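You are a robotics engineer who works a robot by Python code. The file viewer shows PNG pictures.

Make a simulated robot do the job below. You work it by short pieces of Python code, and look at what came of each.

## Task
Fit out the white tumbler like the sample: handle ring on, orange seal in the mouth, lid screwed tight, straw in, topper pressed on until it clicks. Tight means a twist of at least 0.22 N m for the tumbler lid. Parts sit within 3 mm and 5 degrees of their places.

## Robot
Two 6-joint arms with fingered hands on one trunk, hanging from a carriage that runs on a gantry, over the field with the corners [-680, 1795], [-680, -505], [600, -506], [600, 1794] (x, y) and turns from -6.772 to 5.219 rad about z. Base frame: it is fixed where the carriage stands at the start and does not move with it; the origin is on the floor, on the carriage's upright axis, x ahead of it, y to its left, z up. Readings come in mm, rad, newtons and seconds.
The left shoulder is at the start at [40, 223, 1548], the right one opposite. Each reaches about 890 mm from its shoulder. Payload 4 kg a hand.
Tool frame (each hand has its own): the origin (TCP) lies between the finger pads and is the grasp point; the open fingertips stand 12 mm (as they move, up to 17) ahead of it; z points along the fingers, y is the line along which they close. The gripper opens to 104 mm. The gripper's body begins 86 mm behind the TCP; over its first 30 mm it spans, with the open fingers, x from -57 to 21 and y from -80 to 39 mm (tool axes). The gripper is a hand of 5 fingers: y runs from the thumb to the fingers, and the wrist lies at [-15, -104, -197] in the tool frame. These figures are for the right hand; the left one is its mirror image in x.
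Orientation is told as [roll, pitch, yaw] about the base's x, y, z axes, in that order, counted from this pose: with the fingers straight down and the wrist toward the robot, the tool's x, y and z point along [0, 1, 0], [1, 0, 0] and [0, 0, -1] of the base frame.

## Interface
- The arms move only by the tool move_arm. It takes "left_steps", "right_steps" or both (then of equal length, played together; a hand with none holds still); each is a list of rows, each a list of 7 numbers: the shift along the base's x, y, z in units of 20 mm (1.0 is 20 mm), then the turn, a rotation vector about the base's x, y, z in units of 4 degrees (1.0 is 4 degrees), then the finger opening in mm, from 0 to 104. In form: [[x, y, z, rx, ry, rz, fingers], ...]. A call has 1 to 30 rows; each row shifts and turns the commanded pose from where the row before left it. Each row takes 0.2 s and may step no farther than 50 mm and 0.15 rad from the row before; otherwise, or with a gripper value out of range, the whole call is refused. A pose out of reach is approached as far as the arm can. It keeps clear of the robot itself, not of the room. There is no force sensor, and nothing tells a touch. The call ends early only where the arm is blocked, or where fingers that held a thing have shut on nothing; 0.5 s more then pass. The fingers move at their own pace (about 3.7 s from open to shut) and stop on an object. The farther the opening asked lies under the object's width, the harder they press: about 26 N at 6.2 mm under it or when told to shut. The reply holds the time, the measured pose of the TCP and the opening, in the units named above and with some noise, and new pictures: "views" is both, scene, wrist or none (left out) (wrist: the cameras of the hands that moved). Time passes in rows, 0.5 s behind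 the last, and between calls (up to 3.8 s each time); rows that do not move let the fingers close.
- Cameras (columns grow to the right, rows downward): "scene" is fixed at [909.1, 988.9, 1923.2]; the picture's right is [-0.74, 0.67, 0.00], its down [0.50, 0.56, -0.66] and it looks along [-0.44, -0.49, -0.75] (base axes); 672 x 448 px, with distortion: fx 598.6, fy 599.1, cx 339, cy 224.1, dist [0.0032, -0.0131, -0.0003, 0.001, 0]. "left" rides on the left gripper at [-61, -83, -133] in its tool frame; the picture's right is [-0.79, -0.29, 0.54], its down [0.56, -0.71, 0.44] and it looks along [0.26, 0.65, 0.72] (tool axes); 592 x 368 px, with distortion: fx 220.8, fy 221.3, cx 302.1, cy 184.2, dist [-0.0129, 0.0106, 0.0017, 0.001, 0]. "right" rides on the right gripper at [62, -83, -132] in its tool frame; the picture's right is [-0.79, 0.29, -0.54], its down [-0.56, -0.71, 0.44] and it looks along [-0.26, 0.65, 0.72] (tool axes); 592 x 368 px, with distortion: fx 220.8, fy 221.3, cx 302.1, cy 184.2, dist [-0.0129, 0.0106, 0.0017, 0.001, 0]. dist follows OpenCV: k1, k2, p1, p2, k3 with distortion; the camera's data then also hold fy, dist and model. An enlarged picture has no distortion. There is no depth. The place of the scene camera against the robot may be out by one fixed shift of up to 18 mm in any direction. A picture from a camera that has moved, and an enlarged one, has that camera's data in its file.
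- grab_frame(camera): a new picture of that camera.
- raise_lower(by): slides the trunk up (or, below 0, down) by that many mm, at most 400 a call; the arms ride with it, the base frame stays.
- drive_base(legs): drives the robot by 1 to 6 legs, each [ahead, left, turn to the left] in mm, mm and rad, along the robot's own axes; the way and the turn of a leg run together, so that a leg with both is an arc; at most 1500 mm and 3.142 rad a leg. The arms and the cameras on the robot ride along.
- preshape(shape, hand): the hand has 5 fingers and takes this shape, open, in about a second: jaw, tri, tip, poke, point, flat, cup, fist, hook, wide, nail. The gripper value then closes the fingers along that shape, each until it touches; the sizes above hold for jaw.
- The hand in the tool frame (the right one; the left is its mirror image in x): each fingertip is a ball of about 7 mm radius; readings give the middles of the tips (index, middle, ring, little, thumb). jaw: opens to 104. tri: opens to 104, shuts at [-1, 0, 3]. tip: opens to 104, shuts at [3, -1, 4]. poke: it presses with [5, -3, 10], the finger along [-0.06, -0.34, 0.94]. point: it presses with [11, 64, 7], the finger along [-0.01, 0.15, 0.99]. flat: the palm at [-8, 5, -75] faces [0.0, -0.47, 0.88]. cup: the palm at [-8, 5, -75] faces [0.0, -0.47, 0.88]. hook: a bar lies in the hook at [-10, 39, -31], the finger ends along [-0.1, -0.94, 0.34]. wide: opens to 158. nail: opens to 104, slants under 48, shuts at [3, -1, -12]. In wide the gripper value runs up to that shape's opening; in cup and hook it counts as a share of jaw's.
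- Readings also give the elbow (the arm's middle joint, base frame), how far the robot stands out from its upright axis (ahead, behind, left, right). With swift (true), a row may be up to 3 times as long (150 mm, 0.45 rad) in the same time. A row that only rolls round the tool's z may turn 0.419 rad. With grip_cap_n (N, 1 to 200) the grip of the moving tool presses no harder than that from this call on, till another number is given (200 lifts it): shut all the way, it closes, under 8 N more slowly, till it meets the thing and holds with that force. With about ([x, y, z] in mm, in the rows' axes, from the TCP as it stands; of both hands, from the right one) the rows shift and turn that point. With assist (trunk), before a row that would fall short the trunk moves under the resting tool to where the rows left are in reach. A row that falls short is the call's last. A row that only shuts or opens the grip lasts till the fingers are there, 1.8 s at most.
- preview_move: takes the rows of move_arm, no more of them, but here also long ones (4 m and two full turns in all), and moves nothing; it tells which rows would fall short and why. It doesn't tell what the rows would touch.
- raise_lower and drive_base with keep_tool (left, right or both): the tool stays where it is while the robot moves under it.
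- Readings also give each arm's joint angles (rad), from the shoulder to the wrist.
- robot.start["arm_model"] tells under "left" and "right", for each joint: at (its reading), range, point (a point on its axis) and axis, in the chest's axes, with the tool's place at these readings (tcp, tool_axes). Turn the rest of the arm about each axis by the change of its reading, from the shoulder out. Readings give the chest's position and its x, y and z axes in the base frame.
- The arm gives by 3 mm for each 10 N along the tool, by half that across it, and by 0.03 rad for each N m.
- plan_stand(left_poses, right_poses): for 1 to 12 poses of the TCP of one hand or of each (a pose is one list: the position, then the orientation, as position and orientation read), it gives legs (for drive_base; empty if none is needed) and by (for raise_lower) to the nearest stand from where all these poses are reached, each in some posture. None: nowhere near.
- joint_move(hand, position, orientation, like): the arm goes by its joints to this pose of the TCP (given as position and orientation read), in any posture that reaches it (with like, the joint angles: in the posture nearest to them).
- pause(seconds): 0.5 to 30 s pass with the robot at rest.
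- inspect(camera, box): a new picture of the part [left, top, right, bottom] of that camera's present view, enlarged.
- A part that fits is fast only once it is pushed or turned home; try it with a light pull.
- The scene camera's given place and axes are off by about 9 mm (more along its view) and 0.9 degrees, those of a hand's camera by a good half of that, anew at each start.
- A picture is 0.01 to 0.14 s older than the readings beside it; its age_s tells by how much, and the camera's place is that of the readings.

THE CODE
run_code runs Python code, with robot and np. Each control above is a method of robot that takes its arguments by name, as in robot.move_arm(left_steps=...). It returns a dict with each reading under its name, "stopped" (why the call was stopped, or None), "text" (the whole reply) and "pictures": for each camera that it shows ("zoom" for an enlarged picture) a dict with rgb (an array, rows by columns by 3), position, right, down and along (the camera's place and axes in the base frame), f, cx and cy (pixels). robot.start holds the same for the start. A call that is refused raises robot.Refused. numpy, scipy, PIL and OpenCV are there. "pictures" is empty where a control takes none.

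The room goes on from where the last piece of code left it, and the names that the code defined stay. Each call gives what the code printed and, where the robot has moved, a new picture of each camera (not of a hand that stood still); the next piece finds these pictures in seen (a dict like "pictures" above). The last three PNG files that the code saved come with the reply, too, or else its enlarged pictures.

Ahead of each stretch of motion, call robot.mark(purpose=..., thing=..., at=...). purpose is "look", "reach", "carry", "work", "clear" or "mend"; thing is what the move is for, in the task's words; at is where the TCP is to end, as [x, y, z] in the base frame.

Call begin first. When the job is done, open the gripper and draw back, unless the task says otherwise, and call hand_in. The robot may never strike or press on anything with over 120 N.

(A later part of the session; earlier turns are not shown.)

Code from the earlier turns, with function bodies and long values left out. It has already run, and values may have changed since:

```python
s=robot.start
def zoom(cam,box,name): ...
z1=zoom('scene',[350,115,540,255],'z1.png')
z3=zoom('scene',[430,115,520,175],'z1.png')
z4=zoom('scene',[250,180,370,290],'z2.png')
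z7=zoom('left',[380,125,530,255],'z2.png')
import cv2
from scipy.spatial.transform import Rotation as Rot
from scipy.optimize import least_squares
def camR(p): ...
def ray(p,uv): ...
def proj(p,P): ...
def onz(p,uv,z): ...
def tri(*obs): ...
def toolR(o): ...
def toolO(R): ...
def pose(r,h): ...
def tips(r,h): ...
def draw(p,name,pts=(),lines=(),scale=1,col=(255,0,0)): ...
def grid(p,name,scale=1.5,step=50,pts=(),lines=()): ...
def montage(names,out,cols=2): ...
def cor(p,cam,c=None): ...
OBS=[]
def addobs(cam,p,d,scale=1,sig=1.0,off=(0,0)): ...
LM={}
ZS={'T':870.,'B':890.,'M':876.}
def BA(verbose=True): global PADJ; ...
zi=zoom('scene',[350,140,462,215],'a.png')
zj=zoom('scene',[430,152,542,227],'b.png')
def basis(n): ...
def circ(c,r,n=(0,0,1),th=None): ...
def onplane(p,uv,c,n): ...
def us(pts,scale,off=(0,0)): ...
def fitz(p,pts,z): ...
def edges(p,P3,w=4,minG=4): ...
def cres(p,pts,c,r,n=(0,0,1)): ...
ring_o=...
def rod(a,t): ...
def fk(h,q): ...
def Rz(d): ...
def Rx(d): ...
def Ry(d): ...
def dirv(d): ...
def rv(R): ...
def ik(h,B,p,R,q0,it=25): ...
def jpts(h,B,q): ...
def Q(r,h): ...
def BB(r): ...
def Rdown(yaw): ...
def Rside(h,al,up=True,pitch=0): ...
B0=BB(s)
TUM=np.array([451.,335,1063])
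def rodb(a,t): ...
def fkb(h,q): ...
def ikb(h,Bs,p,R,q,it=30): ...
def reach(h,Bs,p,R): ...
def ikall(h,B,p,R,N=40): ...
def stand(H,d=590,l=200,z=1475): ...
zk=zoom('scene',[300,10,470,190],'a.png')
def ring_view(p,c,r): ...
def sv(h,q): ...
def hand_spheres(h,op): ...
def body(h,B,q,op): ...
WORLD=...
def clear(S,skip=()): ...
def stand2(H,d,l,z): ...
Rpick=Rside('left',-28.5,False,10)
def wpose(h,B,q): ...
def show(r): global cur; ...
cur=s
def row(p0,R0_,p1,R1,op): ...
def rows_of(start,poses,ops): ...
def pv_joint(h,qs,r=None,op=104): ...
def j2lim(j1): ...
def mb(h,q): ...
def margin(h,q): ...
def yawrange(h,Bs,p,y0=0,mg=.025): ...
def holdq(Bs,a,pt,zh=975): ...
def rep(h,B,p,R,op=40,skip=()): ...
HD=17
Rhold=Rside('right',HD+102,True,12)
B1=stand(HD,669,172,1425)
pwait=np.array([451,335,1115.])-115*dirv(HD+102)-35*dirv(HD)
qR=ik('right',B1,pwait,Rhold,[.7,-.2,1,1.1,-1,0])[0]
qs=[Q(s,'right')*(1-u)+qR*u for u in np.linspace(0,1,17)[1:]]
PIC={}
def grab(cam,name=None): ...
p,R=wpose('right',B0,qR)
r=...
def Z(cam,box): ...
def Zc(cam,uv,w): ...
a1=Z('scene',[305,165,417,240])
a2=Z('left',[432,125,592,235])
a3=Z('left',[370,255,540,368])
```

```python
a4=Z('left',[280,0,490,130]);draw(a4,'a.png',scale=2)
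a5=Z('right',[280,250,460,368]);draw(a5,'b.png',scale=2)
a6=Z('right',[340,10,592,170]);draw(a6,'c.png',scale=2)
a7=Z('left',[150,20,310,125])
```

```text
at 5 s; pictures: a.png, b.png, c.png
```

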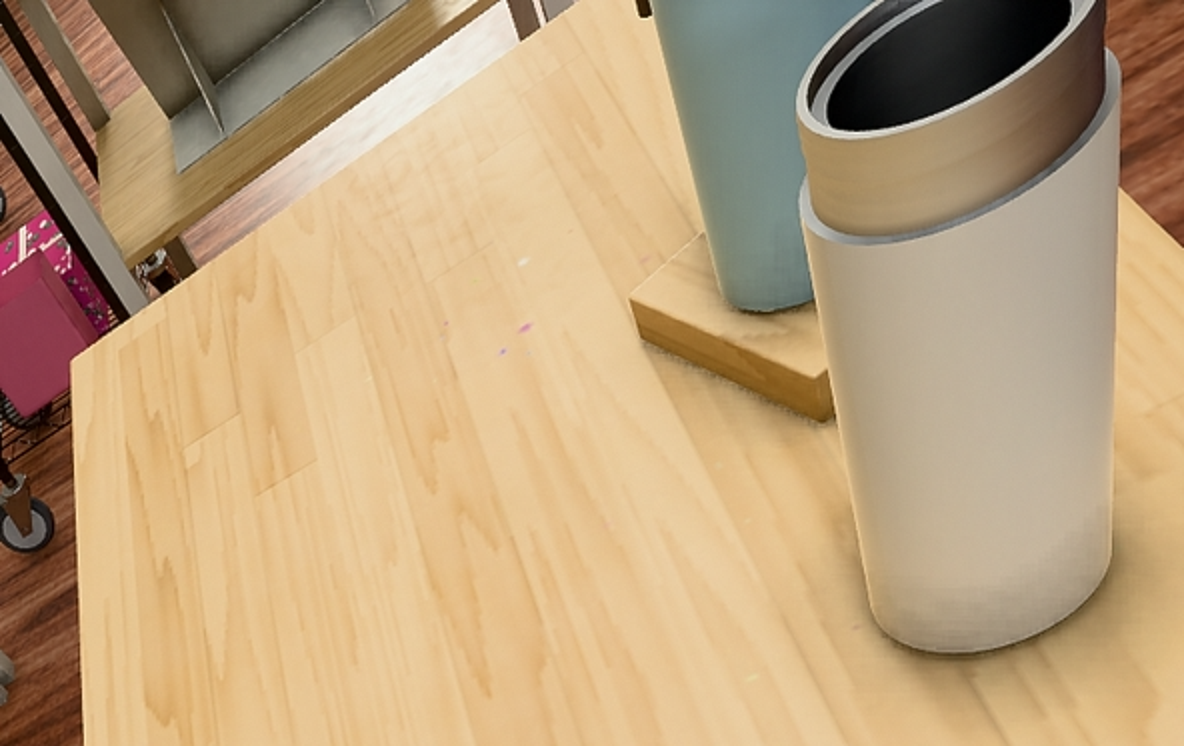

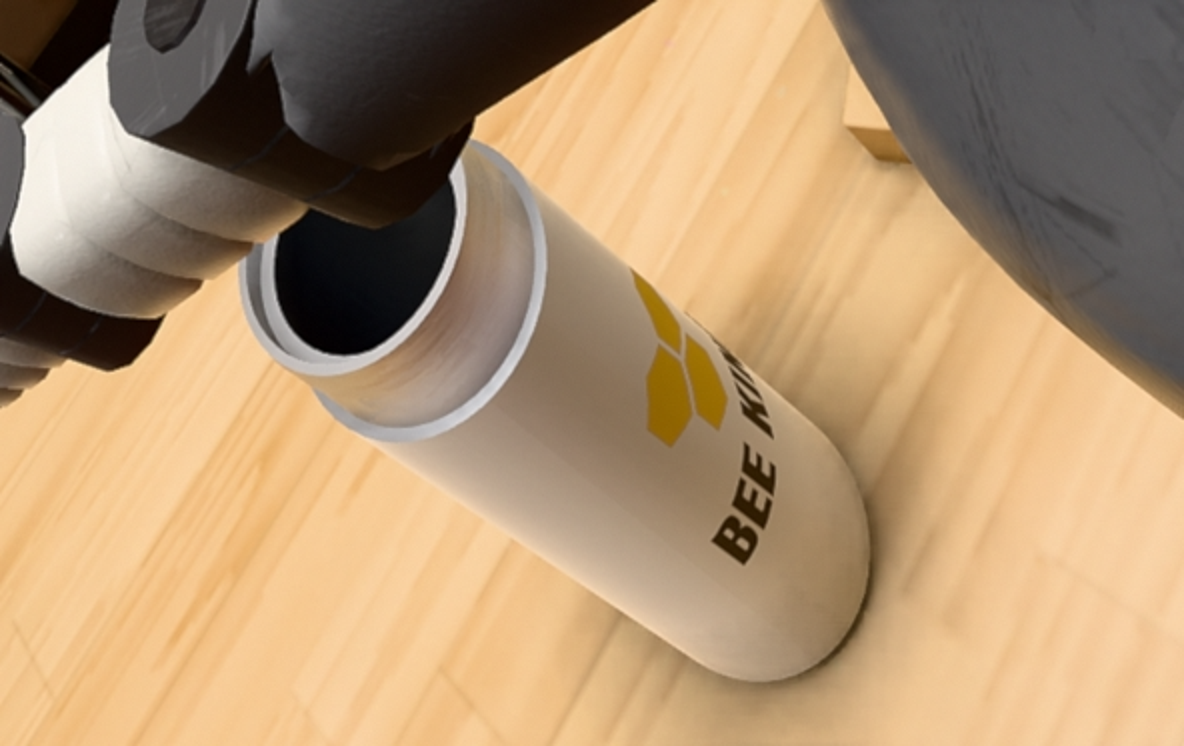

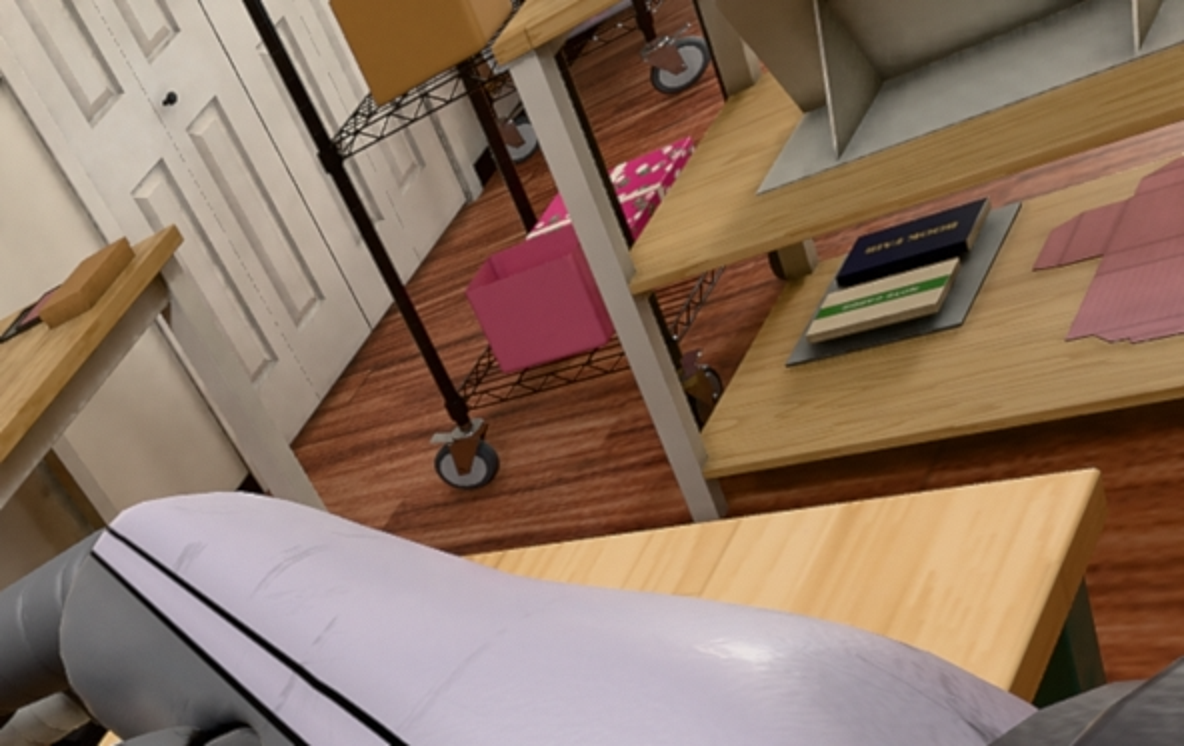

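```python
addobs('scene',a1,dict(M_a=(897,470),toptop=(737,492)),2)
addobs('left',a2,dict(M_a=(784,599),toptop=(733,401)),2)
addobs('left',a3,dict(M_d=(189,101),collar=(509,487),strawend=(417,309),cr1a=(660,681),cr1b=(573,700)),2)
addobs('scene',zj,dict(collar=(485,711),strawend=(396,821),cr1a=(524,588),cr1b=(599,628),M_c=(1174,77),cr2a=(839,196),cr2b=(912,229),T_purple=(1297,175),T_teal=(1251,86)),2)
addobs('scene',z1,dict(M_d=(385,417)),1)
addobs('scene',z3,dict(M_b=(345,165)),2)
addobs('left',a4,dict(T_pink=(525,328),T_violet=(503,351),T_white=(523,262),B_c1=(629,297),B_c2=(815,379),T_c2=(821,421),T_corB=(70,359),tray=(179,172),tray2=(222,136),wheel=(25,524)),2)
addobs('right',a5,dict(B_c2=(844,124),T_c2=(877,158)),2)
addobs('right',a6,dict(T_corB=(1098,468),tray=(758,193),tray2=(838,156),wheel=(466,463)),2)
def autoc(p,cam,c,r,ths=((0,360),),w=5,n=(0,0,1),it=2):
    pc=cor(p,cam);c=np.array(c,float)
    for k in range(it):
        pts=[]
        for a,b in ths: pts+=edges(pc,circ(c,r,n,np.radians(np.arange(a,b,4.))),w if k==0 else 2)
        P=np.array([onz(pc,q,c[2]) for q in pts])[:,:2]
        f=least_squares(lambda x:np.linalg.norm(P-x[:2],axis=1)-x[2],np.r_[c[:2],r],loss='cauchy',f_scale=.3);c[:2]=f.x[:2];r=f.x[2]
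    return c,r,np.median(np.abs(f.fun)),pts
def addc(cam,p,k,pts,z,sig=1.):
    pc=cor(p,cam);x,e=fitz(pc,pts,z);print(k,cam,x,round(e,2));addobs(cam,p,{k:tuple(proj(pc,[x[0],x[1],z])[0])},1,sig)
BA()
a8=Zc('scene',(293,215),112);draw(a8,'a.png',scale=2);draw(z7,'b.png',scale=2)
```

```text
scene [-14.85   2.87  -2.49] [-0.25  0.49  0.75] +- [4.49 3.84 4.74] [0.19 0.21 0.17]
left [1.04 9.03 3.12] [ 0.46 -0.75  0.52] +- [2.5  2.11 1.98] [0.17 0.18 0.18]
right [12.63  0.37 -7.08] [-0.54 -1.15 -0.73] +- [3.48 2.24 1.36] [0.24 0.41 0.19]
{'T': np.float64(864.5), 'B': np.float64(888.0), 'M': np.float64(869.4)} [2.55 2.43 2.6 ]
rms 35.31632047276136 63
  bad ('left', np.float64(68.4), np.float64(454.4), np.float64(1300.5)) T_corB [  0.46 -43.73]
  bad ('right', np.float64(458.3), np.float64(80.9), np.float64(1325.7)) T_corB [-393.98    0.09]
at 5 s; pictures: a.png, b.png
```

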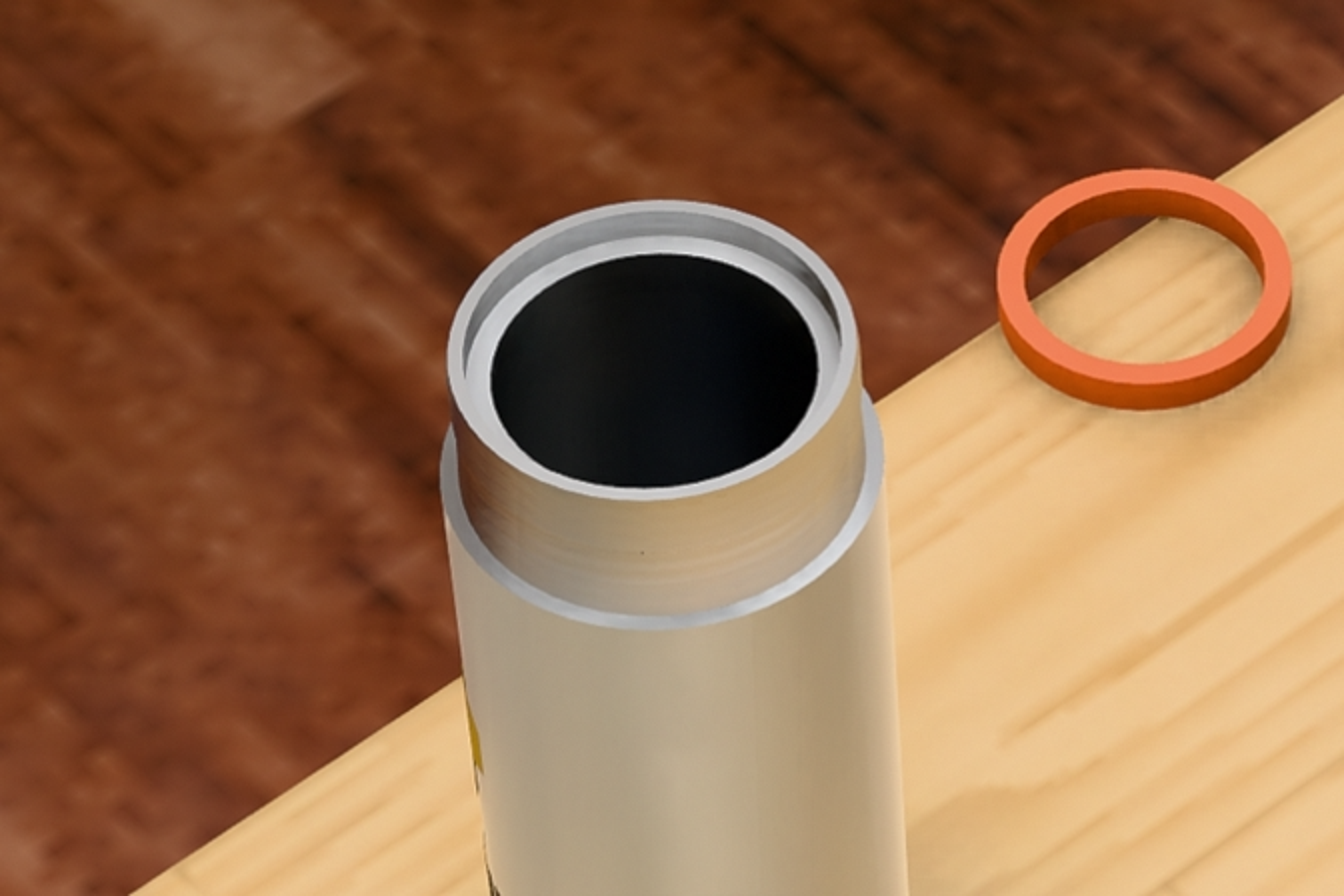

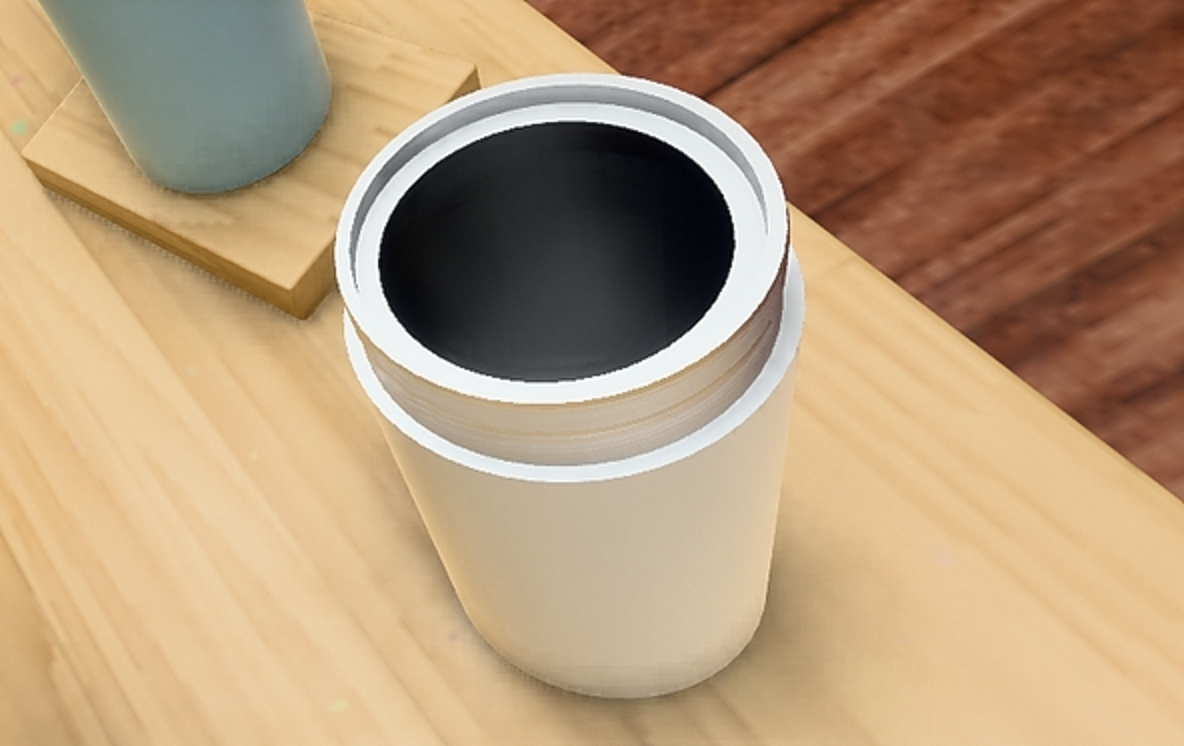

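```python
for o in OBS:
    if o['cam']=='right' and o['k']=='T_corB': o['k']='T_corA'
BA(False)
rimS=us([(447,355),(470,281),(540,224),(655,199),(760,221),(835,278),(861,350),(838,420),(760,477),(650,499),(550,482),(475,427)],2)
rimL0=us([(335,255),(360,175),(450,104),(580,73),(700,96),(770,160),(787,230),(755,310),(670,376),(545,404),(430,382),(358,322)],2)
rimL1=us([(796,103),(812,62),(850,22),(803,126),(850,140),(930,129),(1010,92),(1070,42),(1096,0)],2)
rimR1=us([(239,262),(243,310),(268,354),(320,377),(380,357),(430,305),(460,245),(467,190)],2)
for cam,p,pts in (('scene',a8,rimS),('left',z7,rimL0),('left',a4,rimL1),('right',a5,rimR1)): addc(cam,p,'rim',pts,1063)
sealS=us([(184,420),(205,362),(260,324),(335,311),(410,327),(462,366),(480,418),(455,478),(400,514),(330,526),(260,513),(205,475)],2)
sealL=us([(888,175),(915,118),(990,70),(1110,45),(1180,51),(915,226),(990,270),(1110,290),(1180,283)],2)
addc('scene',a1,'seal',sealS,873);addc('left',a2,'seal',sealL,873)
BA()
print({k:LM[k] for k in ('rim','seal','toptop','collar','strawend','M_a','M_d')})
baseS=[(218,380),(245,402),(283,410),(325,398),(349,368)]
baseL0=us([(490,646),(550,684),(630,698),(710,680),(762,620)],2);baseL1=us([(880,628),(915,649),(960,653),(1030,638),(1095,592)],2);baseR1=us([(720,673),(770,682),(820,660),(857,612),(871,550)],2)
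for cam,p,pts in (('scene',z4,baseS),('left',z7,baseL0),('left',a4,baseL1),('right',a5,baseR1)): print(fitz(cor(p,cam),pts,ZS['T']))
```

```text
{'T': np.float64(863.0), 'B': np.float64(886.8), 'M': np.float64(870.0)} [2.29 2.18 2.28]
rms 0.3437854764893722 62
rim scene [450.02 336.1   33.71] 1.06
rim left [449.07 335.42  33.36] 0.39
rim left [446.89 336.57  33.86] 1.3
rim right [450.76 333.26  33.26] 0.59
seal scene [260.29 243.89  29.87] 0.18
seal left [257.59 244.33  29.71] 0.57
scene [-12.06   6.63   0.22] [-0.03  0.34  0.42] +- [3.96 3.41 4.04] [0.17 0.18 0.12]
left [1.09 7.45 2.5 ] [-0.   -0.53  0.22] +- [2.22 1.64 1.6 ] [0.13 0.15 0.16]
right [ 3.22  2.47 -6.8 ] [-0.28 -0.05 -0.55] +- [1.46 2.09 1.19] [0.16 0.25 0.14]
{'T': np.float64(862.7), 'B': np.float64(886.6), 'M': np.float64(869.9)} [2.26 2.16 2.23]
rms 0.3520983010093335 68
{'rim': array([ 449.58,  335.22, 1061.4 ]), 'seal': array([258.5 , 242.15, 870.38]), 'toptop': array([222.86, 321.52, 885.19]), 'collar': array([ 54.56, 496.99, 882.5 ]), 'strawend': array([ 88.8 , 503.5 , 881.56]), 'M_a': array([184.56, 329.13, 869.84]), 'M_d': array([141.61, 542.83, 869.96])}
(array([448.03, 333.55,  38.02]), np.float64(0.5113433805757381))
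(array([450.25, 333.92,  37.65]), np.float64(0.37374427632830987))
(array([452.13, 334.94,  37.8 ]), np.float64(0.22898222019752978))
(array([449.85, 336.85,  37.79]), np.float64(0.3327329878054144))
at 5 s; pictures: none, as the robot has not moved
```

```python
from scipy.interpolate import CubicSpline,PchipInterpolator
def resample(dense,vp=40,vr=.135,ease=True,nmin=1,n=None):
    d=np.array([max(np.linalg.norm(a[0]-b[0])/vp,np.linalg.norm(rv(a[1]@b[1].T))/vr) for a,b in zip(dense[1:],dense[:-1])])+1e-9;S=np.r_[0,np.cumsum(d)]
    if n is None: n=max(nmin,int(np.ceil(S[-1]+(1 if ease and S[-1]>1 else 0))))
    w=np.ones(n)
    if ease and n>2: w[0]=w[-1]=.5
    out=[]
    for t in np.cumsum(w)/w.sum()*S[-1]:
        i=min(np.searchsorted(S,t,side='right')-1,len(d)-1);u=min(1,(t-S[i])/d[i]);a,b=dense[i],dense[i+1]
        out.append((a[0]*(1-u)+b[0]*u,cv2.Rodrigues(u*rv(b[1]@a[1].T))[0]@a[1]))
    return out
def jdense(h,qs,B=None,start=None,end=None):
    B=BB(cur) if B is None else B;qs=np.array([Q(cur,h)]+list(qs));t=np.r_[0,np.cumsum(np.linalg.norm(np.diff(qs,axis=0),axis=1))]
    f=PchipInterpolator(t,qs) if len(qs)>2 else (lambda x:qs[0]+(qs[1]-qs[0])*x/t[-1])
    D=[wpose(h,B,f(x)) for x in np.linspace(0,t[-1],120)]
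    p0,R0_=pose(cur,h);dp=p0-D[0][0];dr=rv(R0_@D[0][1].T)
    return [(p+dp*(1-u),cv2.Rodrigues(dr*(1-u))[0]@R) for (p,R),u in zip(D,np.linspace(0,1,120))]
def cdense(h,wps,smooth=0.0,start=None):
    wps=[start or pose(cur,h)]+[(np.array(p,float),R) for p,R in wps];D=[wps[0]]
    for a,b in zip(wps[:-1],wps[1:]):
        w=rv(b[1]@a[1].T);n=int(max(np.linalg.norm(b[0]-a[0])/3,np.linalg.norm(w)/.012))+1
        D+=[(a[0]+(b[0]-a[0])*u,cv2.Rodrigues(w*u)[0]@a[1]) for u in np.linspace(0,1,n+1)[1:]]
    k=int(smooth/3)
    if k:
        P=np.array([d[0] for d in D]);Rr=Rot.from_matrix([d[1] for d in D]);N=len(D);D2=[]
        for i in range(N):
            m=min(k,i,N-1-i);D2.append((P[i-m:i+m+1].mean(0),Rr[i-m:i+m+1].mean().as_matrix()))
        D=D2
    return D
def check(h,ps,ops=60,skip=(),B=None,q=None,thr=25,extra=None,verbose=True):
    B=BB(cur) if B is None else B;q=Q(cur,h) if q is None else q
    for i,((p,R),o) in enumerate(zip(ps,np.broadcast_to(ops,len(ps)))):
        q2,n=ik(h,B,p,R,q,60);S=body(h,B,q2,o)
        if extra is not None: S=np.vstack([S,np.c_[extra[:,:3]@R.T+p,extra[:,3]]])
        if verbose: print(i,np.round(p),q2,f'e{n:.3f} dq{np.abs(q2-q).max():.2f} sv{sv(h,q2):.2f} m{margin(h,q2):.2f}',{k:round(v) for k,v in clear(S,skip).items() if v<thr})
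        q=q2
    return q
def prev(**kw):
    pv=robot.preview_move(**{h+'_steps':rows_of(pose(cur,h),*v) for h,v in kw.items()});print([l for l in pv['text'].split('\n') if 'fingertips' not in l])
def go(left=None,right=None,**kw):
    a={h+'_steps':rows_of(pose(cur,h),*v) for h,v in (('left',left),('right',right)) if v is not None}
    r=robot.move_arm(**a,**kw);show(r)
    for h,v in (('left',left),('right',right)):
        if v is not None: p,R=pose(r,h);print(' err',h,p-v[0][-1][0],np.degrees(rv(R@v[0][-1][1].T)))
    return r
c3=cor(z3,'scene');zm=ZS['M']
ringb=us([(244,420),(290,503),(400,566),(510,584),(620,566),(680,533)],2)
print(fitz(c3,ring_o,zm+12),fitz(c3,ringb,zm))
for z in (950,955,960): print(onz(c3,(955/2,204/2),z))
pbar=np.array([-141,394,936.]);ppre=pbar-35*Rpick[:,2]+[0,0,22]
Bl=BB(cur);Bl[3]=1425
qL=ik('left',Bl,ppre,Rpick,[-.85,1.1,1.3,2.7,-1.6,2.3])[0];print(qL,margin('left',qL))
ps=resample(jdense('left',[qL]),45,.14);ops=np.linspace(104,50,len(ps))
check('left',ps,ops);prev(left=(ps,ops))
```

```text
(array([-130.05,  322.19,   41.41]), np.float64(0.5221456943343625)) (array([-131.11,  321.94,   41.94]), np.float64(0.11214055679845103))
[-151.75  390.73  950.  ]
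[-146.21  393.8   955.  ]
[-140.67  396.86  960.  ]
[-0.86  1.1   1.26  2.68 -1.66  2.26] 0.1845249105786202
0 [ 121.  542. 1158.] [-0.63  1.4   2.06  0.57 -0.64  0.98] e0.001 dq0.10 sv-0.00 m0.45 {}
1 [ 104.  547. 1142.] [-0.64  1.39  2.04  0.65 -0.67  1.02] e0.000 dq0.08 sv0.01 m0.47 {}
2 [  86.  550. 1126.] [-0.62  1.35  2.01  0.73 -0.73  1.02] e0.000 dq0.09 sv0.03 m0.50 {}
3 [  68.  551. 1111.] [-0.63  1.34  1.99  0.81 -0.77  1.05] e0.000 dq0.08 sv0.04 m0.53 {}
4 [  50.  551. 1097.] [-0.63  1.32  1.96  0.88 -0.81  1.09] e0.000 dq0.07 sv0.06 m0.52 {}
5 [  31.  550. 1085.] [-0.64  1.31  1.93  0.96 -0.85  1.14] e0.000 dq0.07 sv0.07 m0.51 {}
6 [  13.  547. 1074.] [-0.65  1.3   1.9   1.03 -0.88  1.18] e0.000 dq0.07 sv0.08 m0.51 {}
7 [  -5.  543. 1063.] [-0.65  1.29  1.87  1.1  -0.92  1.23] e0.000 dq0.07 sv0.09 m0.50 {}
8 [ -23.  538. 1054.] [-0.66  1.28  1.85  1.17 -0.95  1.28] e0.000 dq0.07 sv0.11 m0.49 {}
9 [ -40.  532. 1047.] [-0.67  1.27  1.82  1.25 -0.99  1.32] e0.000 dq0.07 sv0.12 m0.48 {}
10 [ -57.  525. 1040.] [-0.68  1.26  1.79  1.32 -1.02  1.37] e0.000 dq0.07 sv0.13 m0.47 {}
11 [ -72.  517. 1035.] [-0.69  1.25  1.76  1.39 -1.06  1.42] e0.000 dq0.07 sv0.13 m0.46 {}
12 [ -87.  508. 1031.] [-0.7   1.24  1.73  1.47 -1.09  1.47] e0.000 dq0.07 sv0.14 m0.45 {}
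13 [-101.  499. 1028.] [-0.71  1.23  1.7   1.54 -1.13  1.52] e0.000 dq0.08 sv0.15 m0.44 {}
14 [-113.  489. 1026.] [-0.72  1.22  1.67  1.62 -1.17  1.57] e0.000 dq0.08 sv0.16 m0.43 {}
15 [-125.  479. 1026.] [-0.73  1.21  1.64  1.7  -1.2   1.62] e0.000 dq0.08 sv0.17 m0.42 {}
16 [-135.  469. 1026.] [-0.74  1.21  1.61  1.77 -1.24  1.67] e0.000 dq0.08 sv0.17 m0.41 {}
17 [-144.  460. 1028.] [-0.75  1.2   1.58  1.85 -1.27  1.72] e0.000 dq0.08 sv0.18 m0.40 {}
18 [-152.  450. 1030.] [-0.76  1.19  1.55  1.93 -1.31  1.77] e0.000 dq0.08 sv0.19 m0.39 {}
19 [-158.  441. 1034.] [-0.77  1.18  1.52  2.01 -1.35  1.83] e0.000 dq0.08 sv0.20 m0.38 {}
20 [-163.  433. 1038.] [-0.78  1.17  1.49  2.1  -1.39  1.88] e0.000 dq0.08 sv0.20 m0.37 {}
21 [-167.  426. 1044.] [-0.79  1.16  1.46  2.18 -1.43  1.94] e0.000 dq0.08 sv0.21 m0.36 {}
22 [-170.  419. 1050.] [-0.8   1.15  1.42  2.27 -1.47  1.99] e0.000 dq0.09 sv0.21 m0.35 {}
23 [-171.  414. 1057.] [-0.81  1.14  1.39  2.35 -1.51  2.05] e0.000 dq0.09 sv0.22 m0.34 {}
24 [-172.  411. 1064.] [-0.83  1.13  1.35  2.44 -1.55  2.11] e0.000 dq0.09 sv0.22 m0.33 {}
25 [-172.  409. 1073.] [-0.84  1.11  1.32  2.53 -1.59  2.17] e0.000 dq0.09 sv0.23 m0.31 {}
26 [-172.  410. 1082.] [-0.85  1.1   1.28  2.63 -1.64  2.23] e0.000 dq0.09 sv0.23 m0.23 {}
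27 [-171.  410. 1086.] [-0.86  1.1   1.26  2.68 -1.66  2.26] e0.000 dq0.05 sv0.24 m0.18 {}
['every row is in reach']
at 5 s; pictures: scene
```

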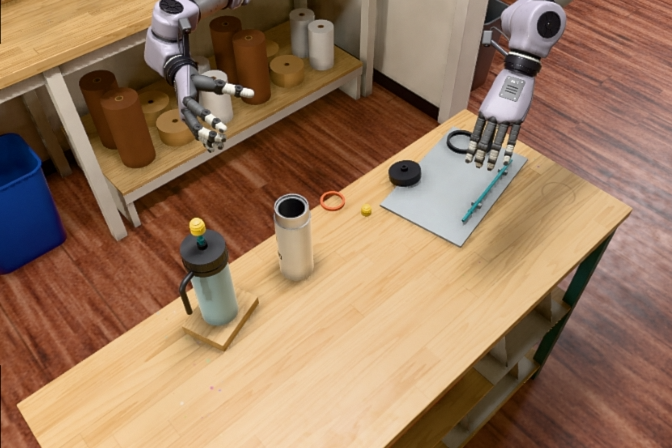

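```python
WORLD['bar']=(-146,394,7,865,958);WORLD['ring']=(-130,322,42,865,884)
pbar=np.array([-146,394,936.]);ppre=pbar-35*Rpick[:,2]+[0,0,8]
qL=ik('left',Bl,ppre,Rpick,[-.85,1.1,1.3,2.7,-1.6,2.3])[0];print(qL,margin('left',qL))
D=jdense('left',[qL]);z0,z1_=D[0][0][2],D[-1][0][2]
D2=[(np.r_[p[:2],z1_+(z0-z1_)*(1-u)**3],R) for (p,R),u in zip(D,np.linspace(0,1,len(D)))]
ps=resample(D2,45,.14);ops=np.linspace(100,50,len(ps))
check('left',ps,ops);prev(left=(ps,ops))
```

```text
[-0.8   1.04  1.2   2.61 -1.7   2.27] 0.25473950914481014
0 [ 121.  542. 1162.] [-0.63  1.42  2.07  0.59 -0.63  0.97] e0.029 dq0.09 sv-0.01 m0.44 {}
1 [ 104.  548. 1153.] [-0.41  1.16  2.08  0.81 -0.93  0.7 ] e0.114 dq0.29 sv0.11 m0.44 {}
2 [  87.  553. 1145.] [-0.44  1.19  2.07  0.89 -0.95  0.78] e0.133 dq0.08 sv0.10 m0.45 {}
3 [  69.  555. 1137.] [-0.61  1.43  2.05  0.93 -0.77  1.04] e0.213 dq0.27 sv0.01 m0.46 {}
4 [  50.  556. 1130.] [-0.62  1.45  2.04  1.02 -0.8   1.11] e0.251 dq0.09 sv0.00 m0.47 {}
5 [  32.  556. 1123.] [-0.31  1.01  2.    1.03 -1.28  0.91] e0.202 dq0.49 sv0.18 m0.51 {}
6 [  14.  554. 1117.] [-0.74  1.55  1.93  1.13 -0.77  1.32] e0.194 dq0.53 sv-0.03 m0.41 {}
7 [  -4.  551. 1112.] [-0.73  1.44  2.    1.24 -0.85  1.31] e0.343 dq0.11 sv0.03 m0.42 {}
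8 [ -22.  546. 1106.] [-0.71  1.39  1.97  1.26 -0.93  1.38] e0.310 dq0.08 sv0.05 m0.45 {}
9 [ -39.  540. 1102.] [-1.1   1.91  1.96  1.43 -0.43  1.75] e0.223 dq0.52 sv-0.14 m0.05 {}
10 [ -55.  534. 1097.] [-0.9   1.7   1.95  1.56 -0.72  1.57] e0.284 dq0.29 sv-0.06 m0.25 {}
11 [ -71.  526. 1093.] [-0.89  1.66  1.94  1.63 -0.79  1.62] e0.297 dq0.07 sv-0.03 m0.26 {}
12 [ -86.  517. 1090.] [-1.07  1.82  1.9   1.8  -0.6   1.67] e0.237 dq0.19 sv-0.07 m0.09 {}
13 [-100.  508. 1087.] [-1.19  1.91  1.87  1.97 -0.48  1.68] e0.211 dq0.17 sv-0.06 m-0.04 {}
14 [-113.  499. 1084.] [-0.58  1.11  1.78  1.45 -1.37  1.78] e0.163 dq0.89 sv0.19 m0.58 {}
15 [-124.  489. 1082.] [-1.36  2.01  1.73  2.48 -0.45  1.4 ] e0.155 dq1.03 sv-0.04 m-0.21 {}
16 [-135.  478. 1080.] [-1.38  2.    1.64  2.76 -0.59  1.22] e0.125 dq0.28 sv-0.06 m-0.23 {}
17 [-144.  468. 1078.] [-1.23  1.77  1.65  2.55 -0.81  1.4 ] e0.102 dq0.23 sv-0.00 m-0.08 {}
18 [-152.  458. 1076.] [-1.34  1.82  1.56  2.79 -0.91  1.32] e0.011 dq0.24 sv-0.02 m-0.19 {}
19 [-159.  449. 1075.] [-1.53  1.94  1.46  3.1  -0.99  1.17] e0.000 dq0.31 sv-0.08 m-0.38 {}
20 [-164.  440. 1074.] [-1.69  2.02  1.37  3.32 -1.1   1.11] e0.000 dq0.22 sv-0.12 m-0.53 {}
21 [-169.  432. 1073.] [-1.82  2.07  1.29  3.49 -1.23  1.1 ] e0.000 dq0.16 sv-0.16 m-0.67 {}
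22 [-172.  425. 1073.] [-1.94  2.12  1.22  3.63 -1.36  1.11] e0.000 dq0.14 sv-0.18 m-0.79 {}
23 [-174.  419. 1073.] [-2.06  2.16  1.15  3.75 -1.49  1.14] e0.000 dq0.13 sv-0.20 m-0.91 {}
24 [-175.  414. 1072.] [-2.17  2.2   1.08  3.87 -1.63  1.19] e0.000 dq0.14 sv-0.22 m-1.02 {}
25 [-176.  411. 1072.] [-2.28  2.24  1.01  3.98 -1.77  1.26] e0.000 dq0.14 sv-0.22 m-1.13 {}
26 [-176.  410. 1072.] [-2.39  2.27  0.93  4.1  -1.91  1.34] e0.000 dq0.14 sv-0.22 m-1.24 {}
27 [-176.  410. 1072.] [-2.44  2.29  0.89  4.17 -1.98  1.39] e0.000 dq0.07 sv-0.22 m-1.30 {}
["left hand would fall short: row 2, 3, 4, 5, 6, 7, 8, 9, 10, 11, 12, 14 (row 2: the arm can't take that pose from this posture; short by 21.0 mm and 0.14 rad; another posture of the arm reaches the last pose; with assist the robot looks for a place from which the rows are in reach)"]
at 5 s; pictures: scene
```

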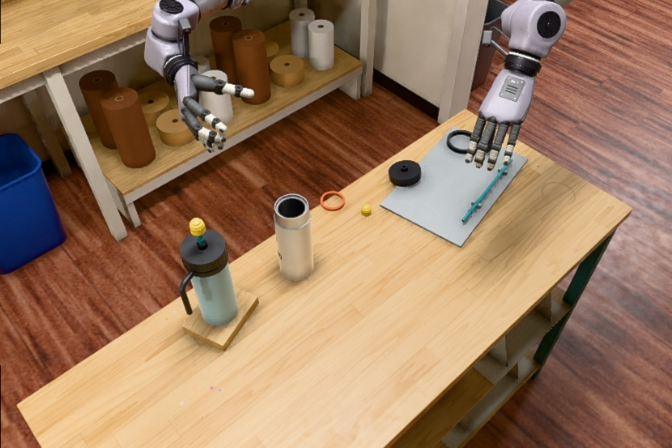

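```python
ps=resample(D,45,.14);ops=np.linspace(100,50,len(ps));prev(left=(ps,ops))
q=check('left',ps,ops,verbose=False);print(q,min(p[2] for p,R in ps))
robot.mark(purpose='reach',thing='handle ring',at=pbar.tolist())
r=go(left=(ps[:14],ops[:14]))
```

```text
['every row is in reach']
[-0.8   1.04  1.2   2.61 -1.7   2.27] 1019.0222539966021
stopped: None t 8.3 base [-137.2  -25.    16.9 1547.1]
left [-98.6, 506.3, 1022.7] [0.376, 0.93, 2.165] open 78.6 [-0.68  1.2   1.68  1.5  -1.14  1.53]
right [473.6, 224.0, 1237.0] [1.359, 0.002, 0.501] open 103.9 [ 0.67 -0.17  1.06  1.15 -1.09  0.16]
 err left [ 1.19 -1.95 -0.4 ] [ 0.15 -0.28  0.19]
at 8 s; pictures: scene, left
```

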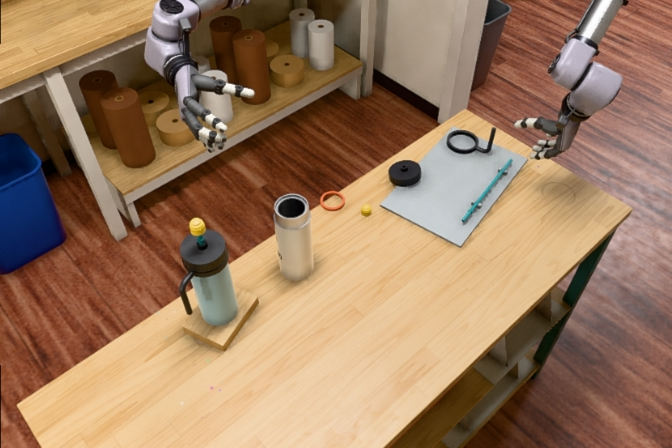

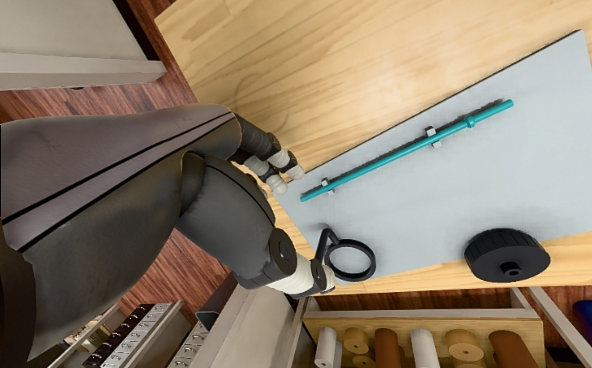

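```python
r2=r;L2=seen['left'];rest=(ps[14:],ops[14:])
b1=Z('left',[255,165,455,300]);draw(b1,'a.png',scale=2)
b2=Z('left',[400,20,592,160]);draw(b2,'b.png',scale=2)
b3=Z('left',[300,210,560,368]);draw(b3,'c.png',scale=2)
b4=Zc('left',(508,255),110);b5=Zc('left',(345,255),100);b6=Zc('left',(160,35),100)
```

```text
at 8 s; pictures: a.png, b.png, c.png
```

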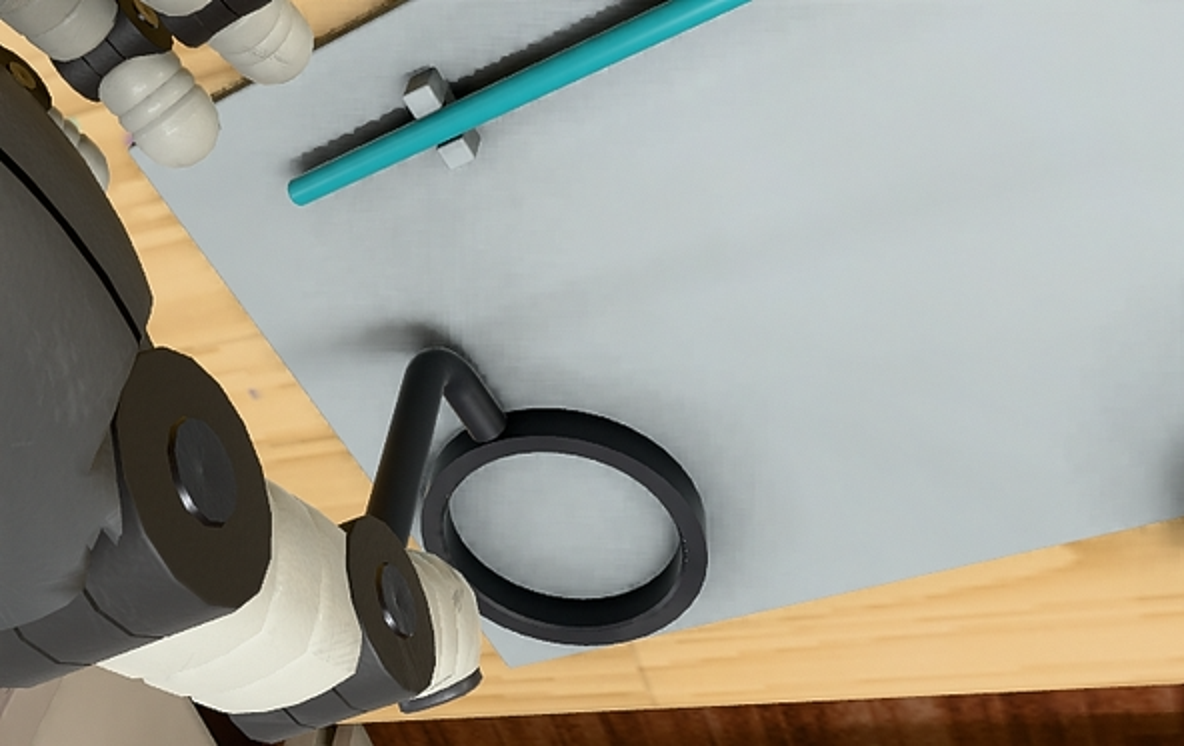

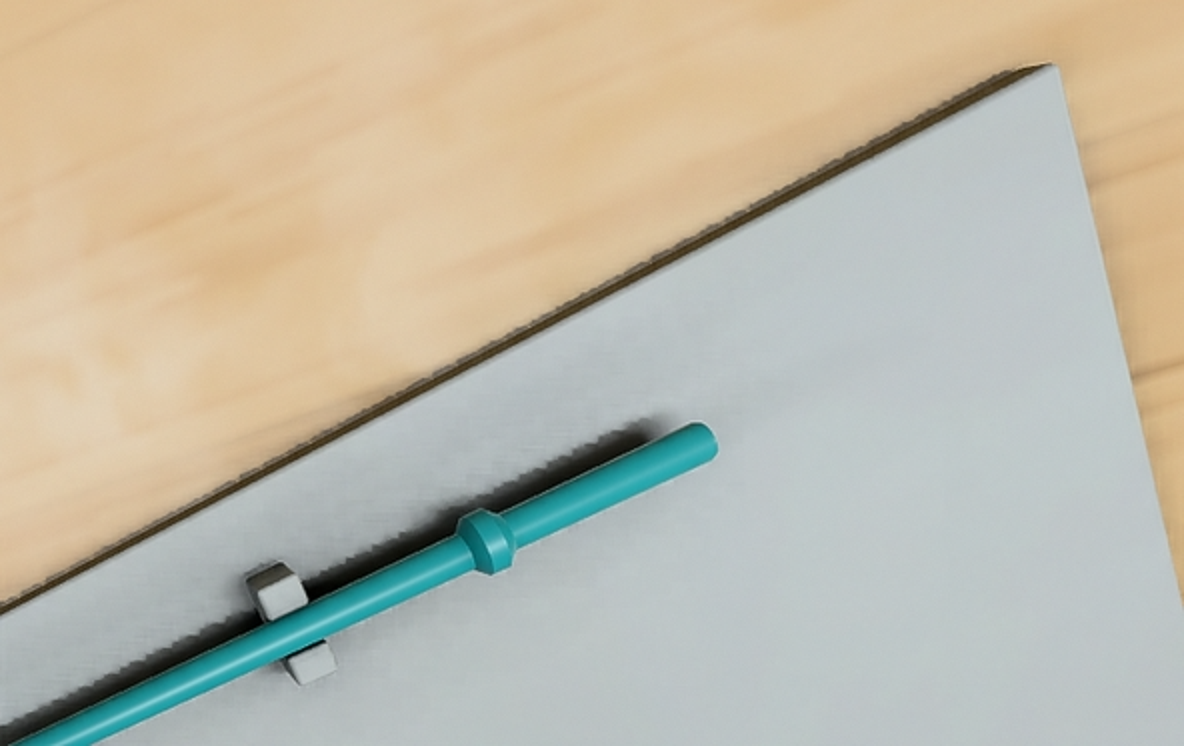

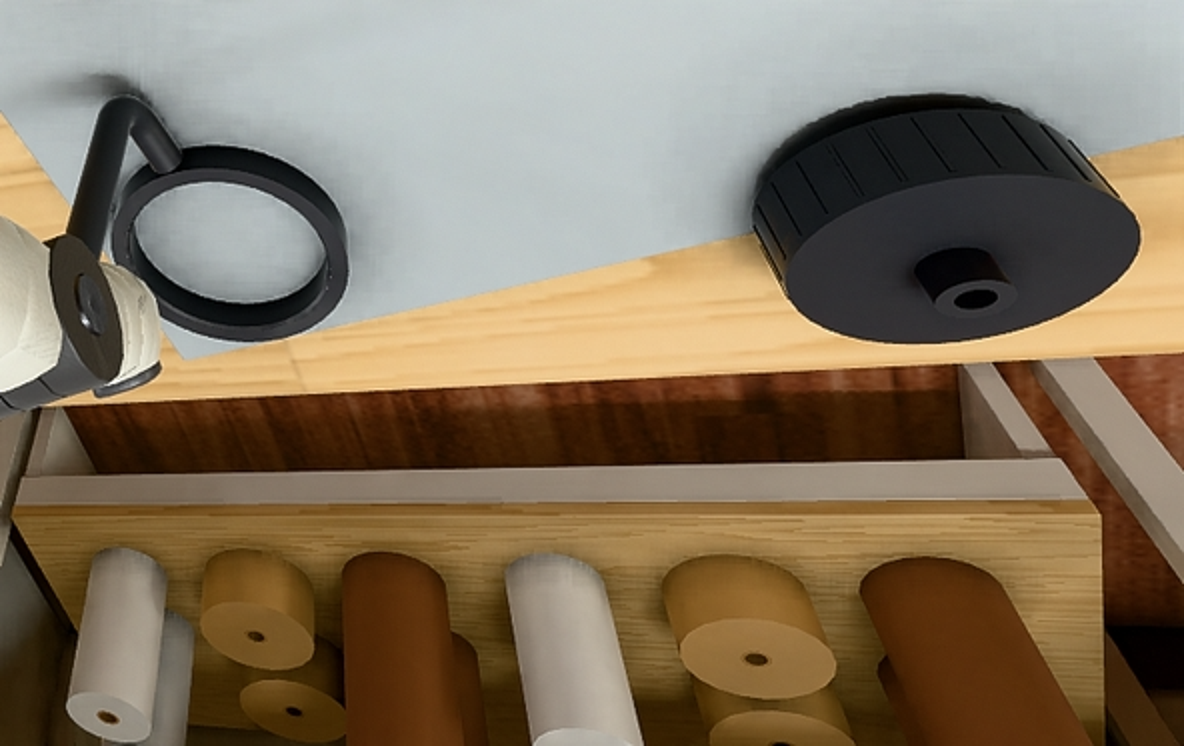

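```python
draw(b4,'a.png',scale=2);draw(b5,'b.png',scale=2)
b7=Zc('scene',(620,210),112)
draw(b6,'m1.png');draw(b7,'m2.png');montage(['m1.png','m2.png'],'c.png')
```

```text
at 8 s; pictures: a.png, b.png, c.png
```

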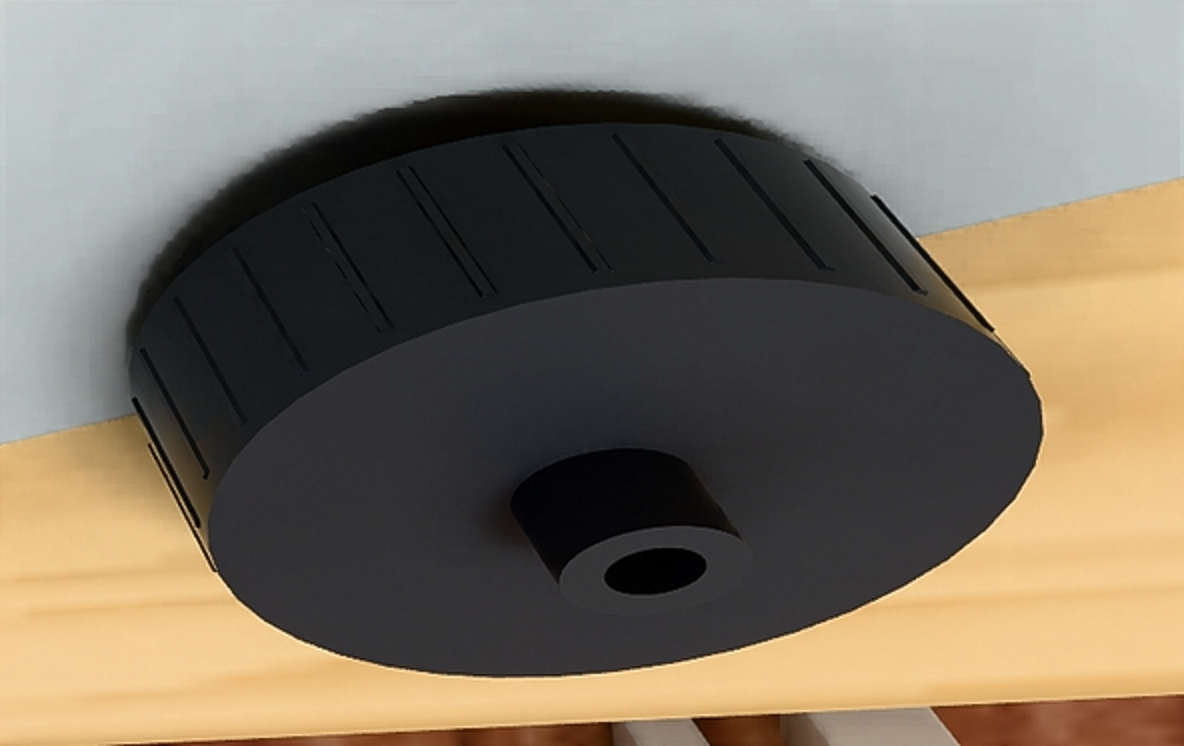

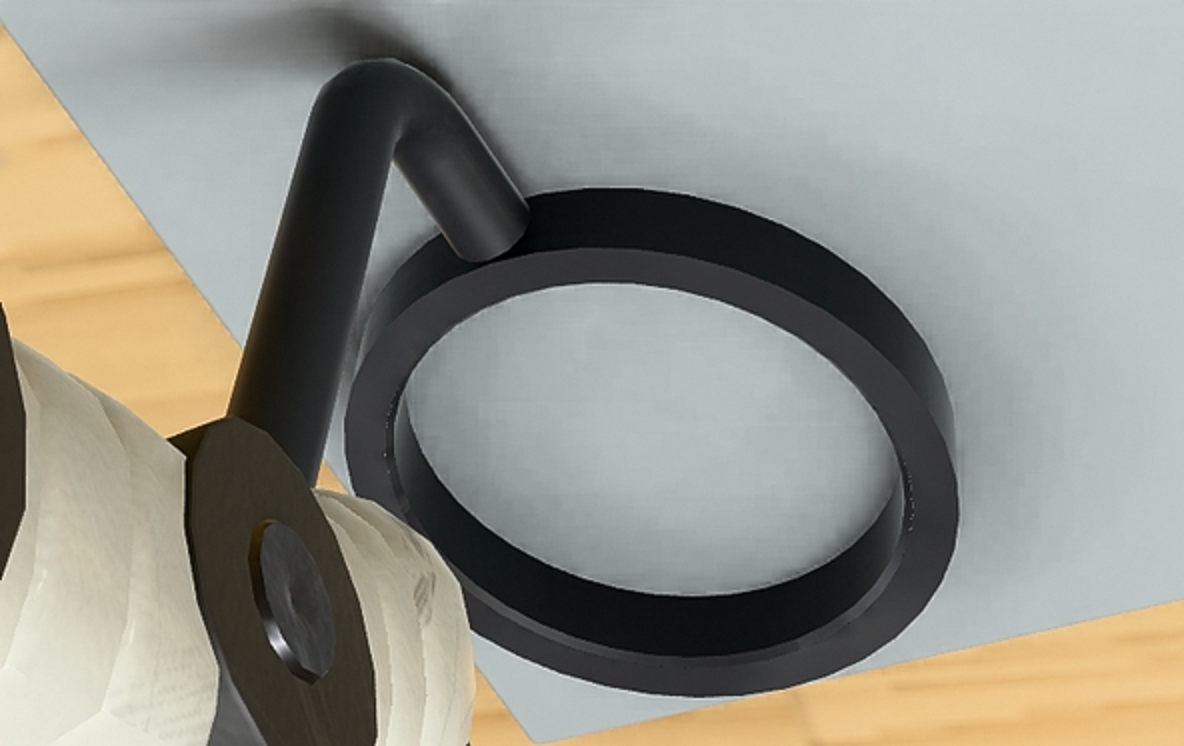

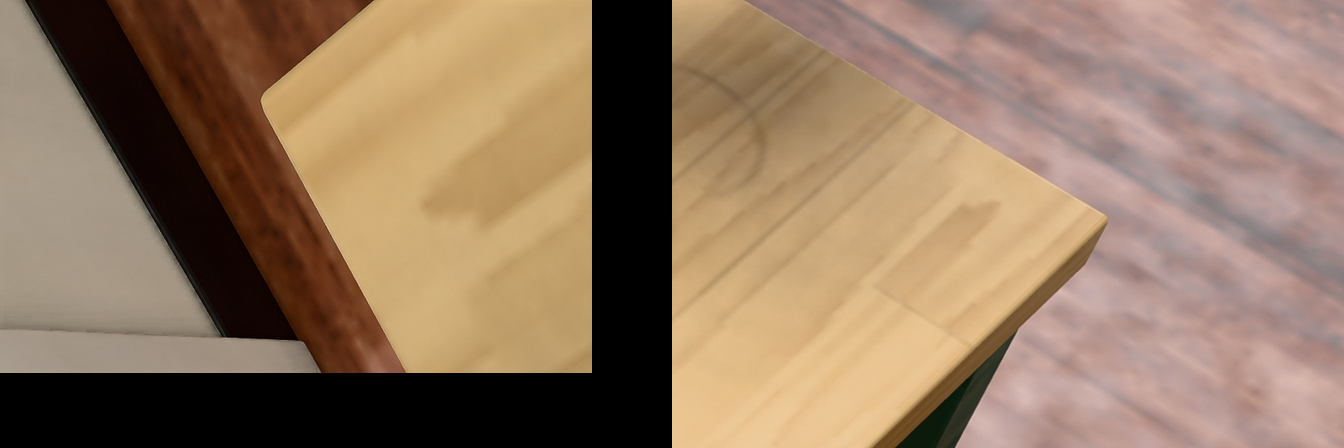

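```python
addobs('left',b1,dict(M_c=(128,149),M_b=(511,667),cr2b=(423,102),cr2a=(457,154),T_grey=(253,393),strawtip=(297,192)),2)
addobs('scene',z3,dict(T_grey=(1023,403)),2);addobs('scene',zj,dict(strawtip=(973,95)),2,1.5)
addobs('left',b2,dict(M_d=(1058,63),strawend=(705,441),collar=(486,541),cr1b=(282,597),cr1a=(312,663)),2)
addobs('left',b3,dict(rollW=(107,717),rollY=(256,636),shelfc=(12,517)),2)
addobs('scene',zk,dict(rollW=(351,81),rollY=(182,270),shelfc=(561,261)),2)
addobs('left',b4,dict(lidhole=(655,571)),2);addobs('scene',zi,dict(lidhole=(649,315)),2)
addobs('left',b6,dict(T_corC=(259,96)),1,1.5);addobs('scene',b7,dict(T_corC=(1109-672,216)),1,1.5)
ringL=us([(345,425),(378,338),(470,270),(615,247),(760,282),(880,360),(945,450),(957,530),(925,610),(830,675),(700,696),(560,675),(480,636)],2)
addc('left',b5,'ringc',ringL,882);addc('scene',z3,'ringc',ring_o,882)
BA()
print({k:LM[k] for k in ('rim','seal','toptop','collar','strawend','strawtip','ringc','lidhole','M_a','M_b','M_c','M_d','T_corC','T_corA')})
cL=cor(L2,'left');print('wall',onz(cL,(163,62),0),onz(cL,(128,0),0),onz(cL,(5,90),0),onz(cL,(150,84),0))
print('elbow',jpts('left',Bl,qL)[2],cur['left_elbow'])
```

```text
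ringc left [-130.3   322.35   40.99] 0.56
ringc scene [-129.95  322.26   41.4 ] 0.52
scene [-8.01  4.76  0.63] [-0.1   0.16  0.3 ] +- [2.82 2.07 3.36] [0.09 0.12 0.08]
left [2.77 7.7  1.45] [-0.12 -0.66  0.14] +- [1.46 0.73 1.24] [0.09 0.11 0.11]
right [ 3.46  3.43 -7.09] [-0.32 -0.04 -0.61] +- [1.43 1.39 1.17] [0.15 0.23 0.13]
{'T': np.float64(861.3), 'B': np.float64(885.4), 'M': np.float64(868.8)} [1.47 1.41 1.33]
rms 0.36005842344415295 97
{'rim': array([ 448.71,  334.39, 1060.57]), 'seal': array([258.18, 240.69, 869.11]), 'toptop': array([222.28, 320.06, 884.01]), 'collar': array([ 53.32, 495.23, 881.29]), 'strawend': array([ 87.75, 501.79, 880.76]), 'strawtip': array([-160.49,  452.57,  882.06]), 'ringc': array([-130.49,  319.64,  880.83]), 'lidhole': array([ 71.86, 298.02, 900.29]), 'M_a': array([183.94, 327.57, 868.68]), 'M_b': array([-167.62,  257.24,  868.76]), 'M_c': array([-210.68,  471.66,  868.76]), 'M_d': array([140.44, 541.65, 868.83]), 'T_corC': array([-258.22,  742.11,  861.26]), 'T_corA': array([1035.52,  225.46,  861.26])}
wall [-1025.35  1043.76     0.  ] [-1024.03  1339.8      0.  ] [-2413.74  1438.03     0.  ] [-1192.08   991.95     0.  ]
elbow [-348.58  454.01 1281.59] [-310.7, 491.1, 1432.2]
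at 8 s; pictures: none, as the robot has not moved
```

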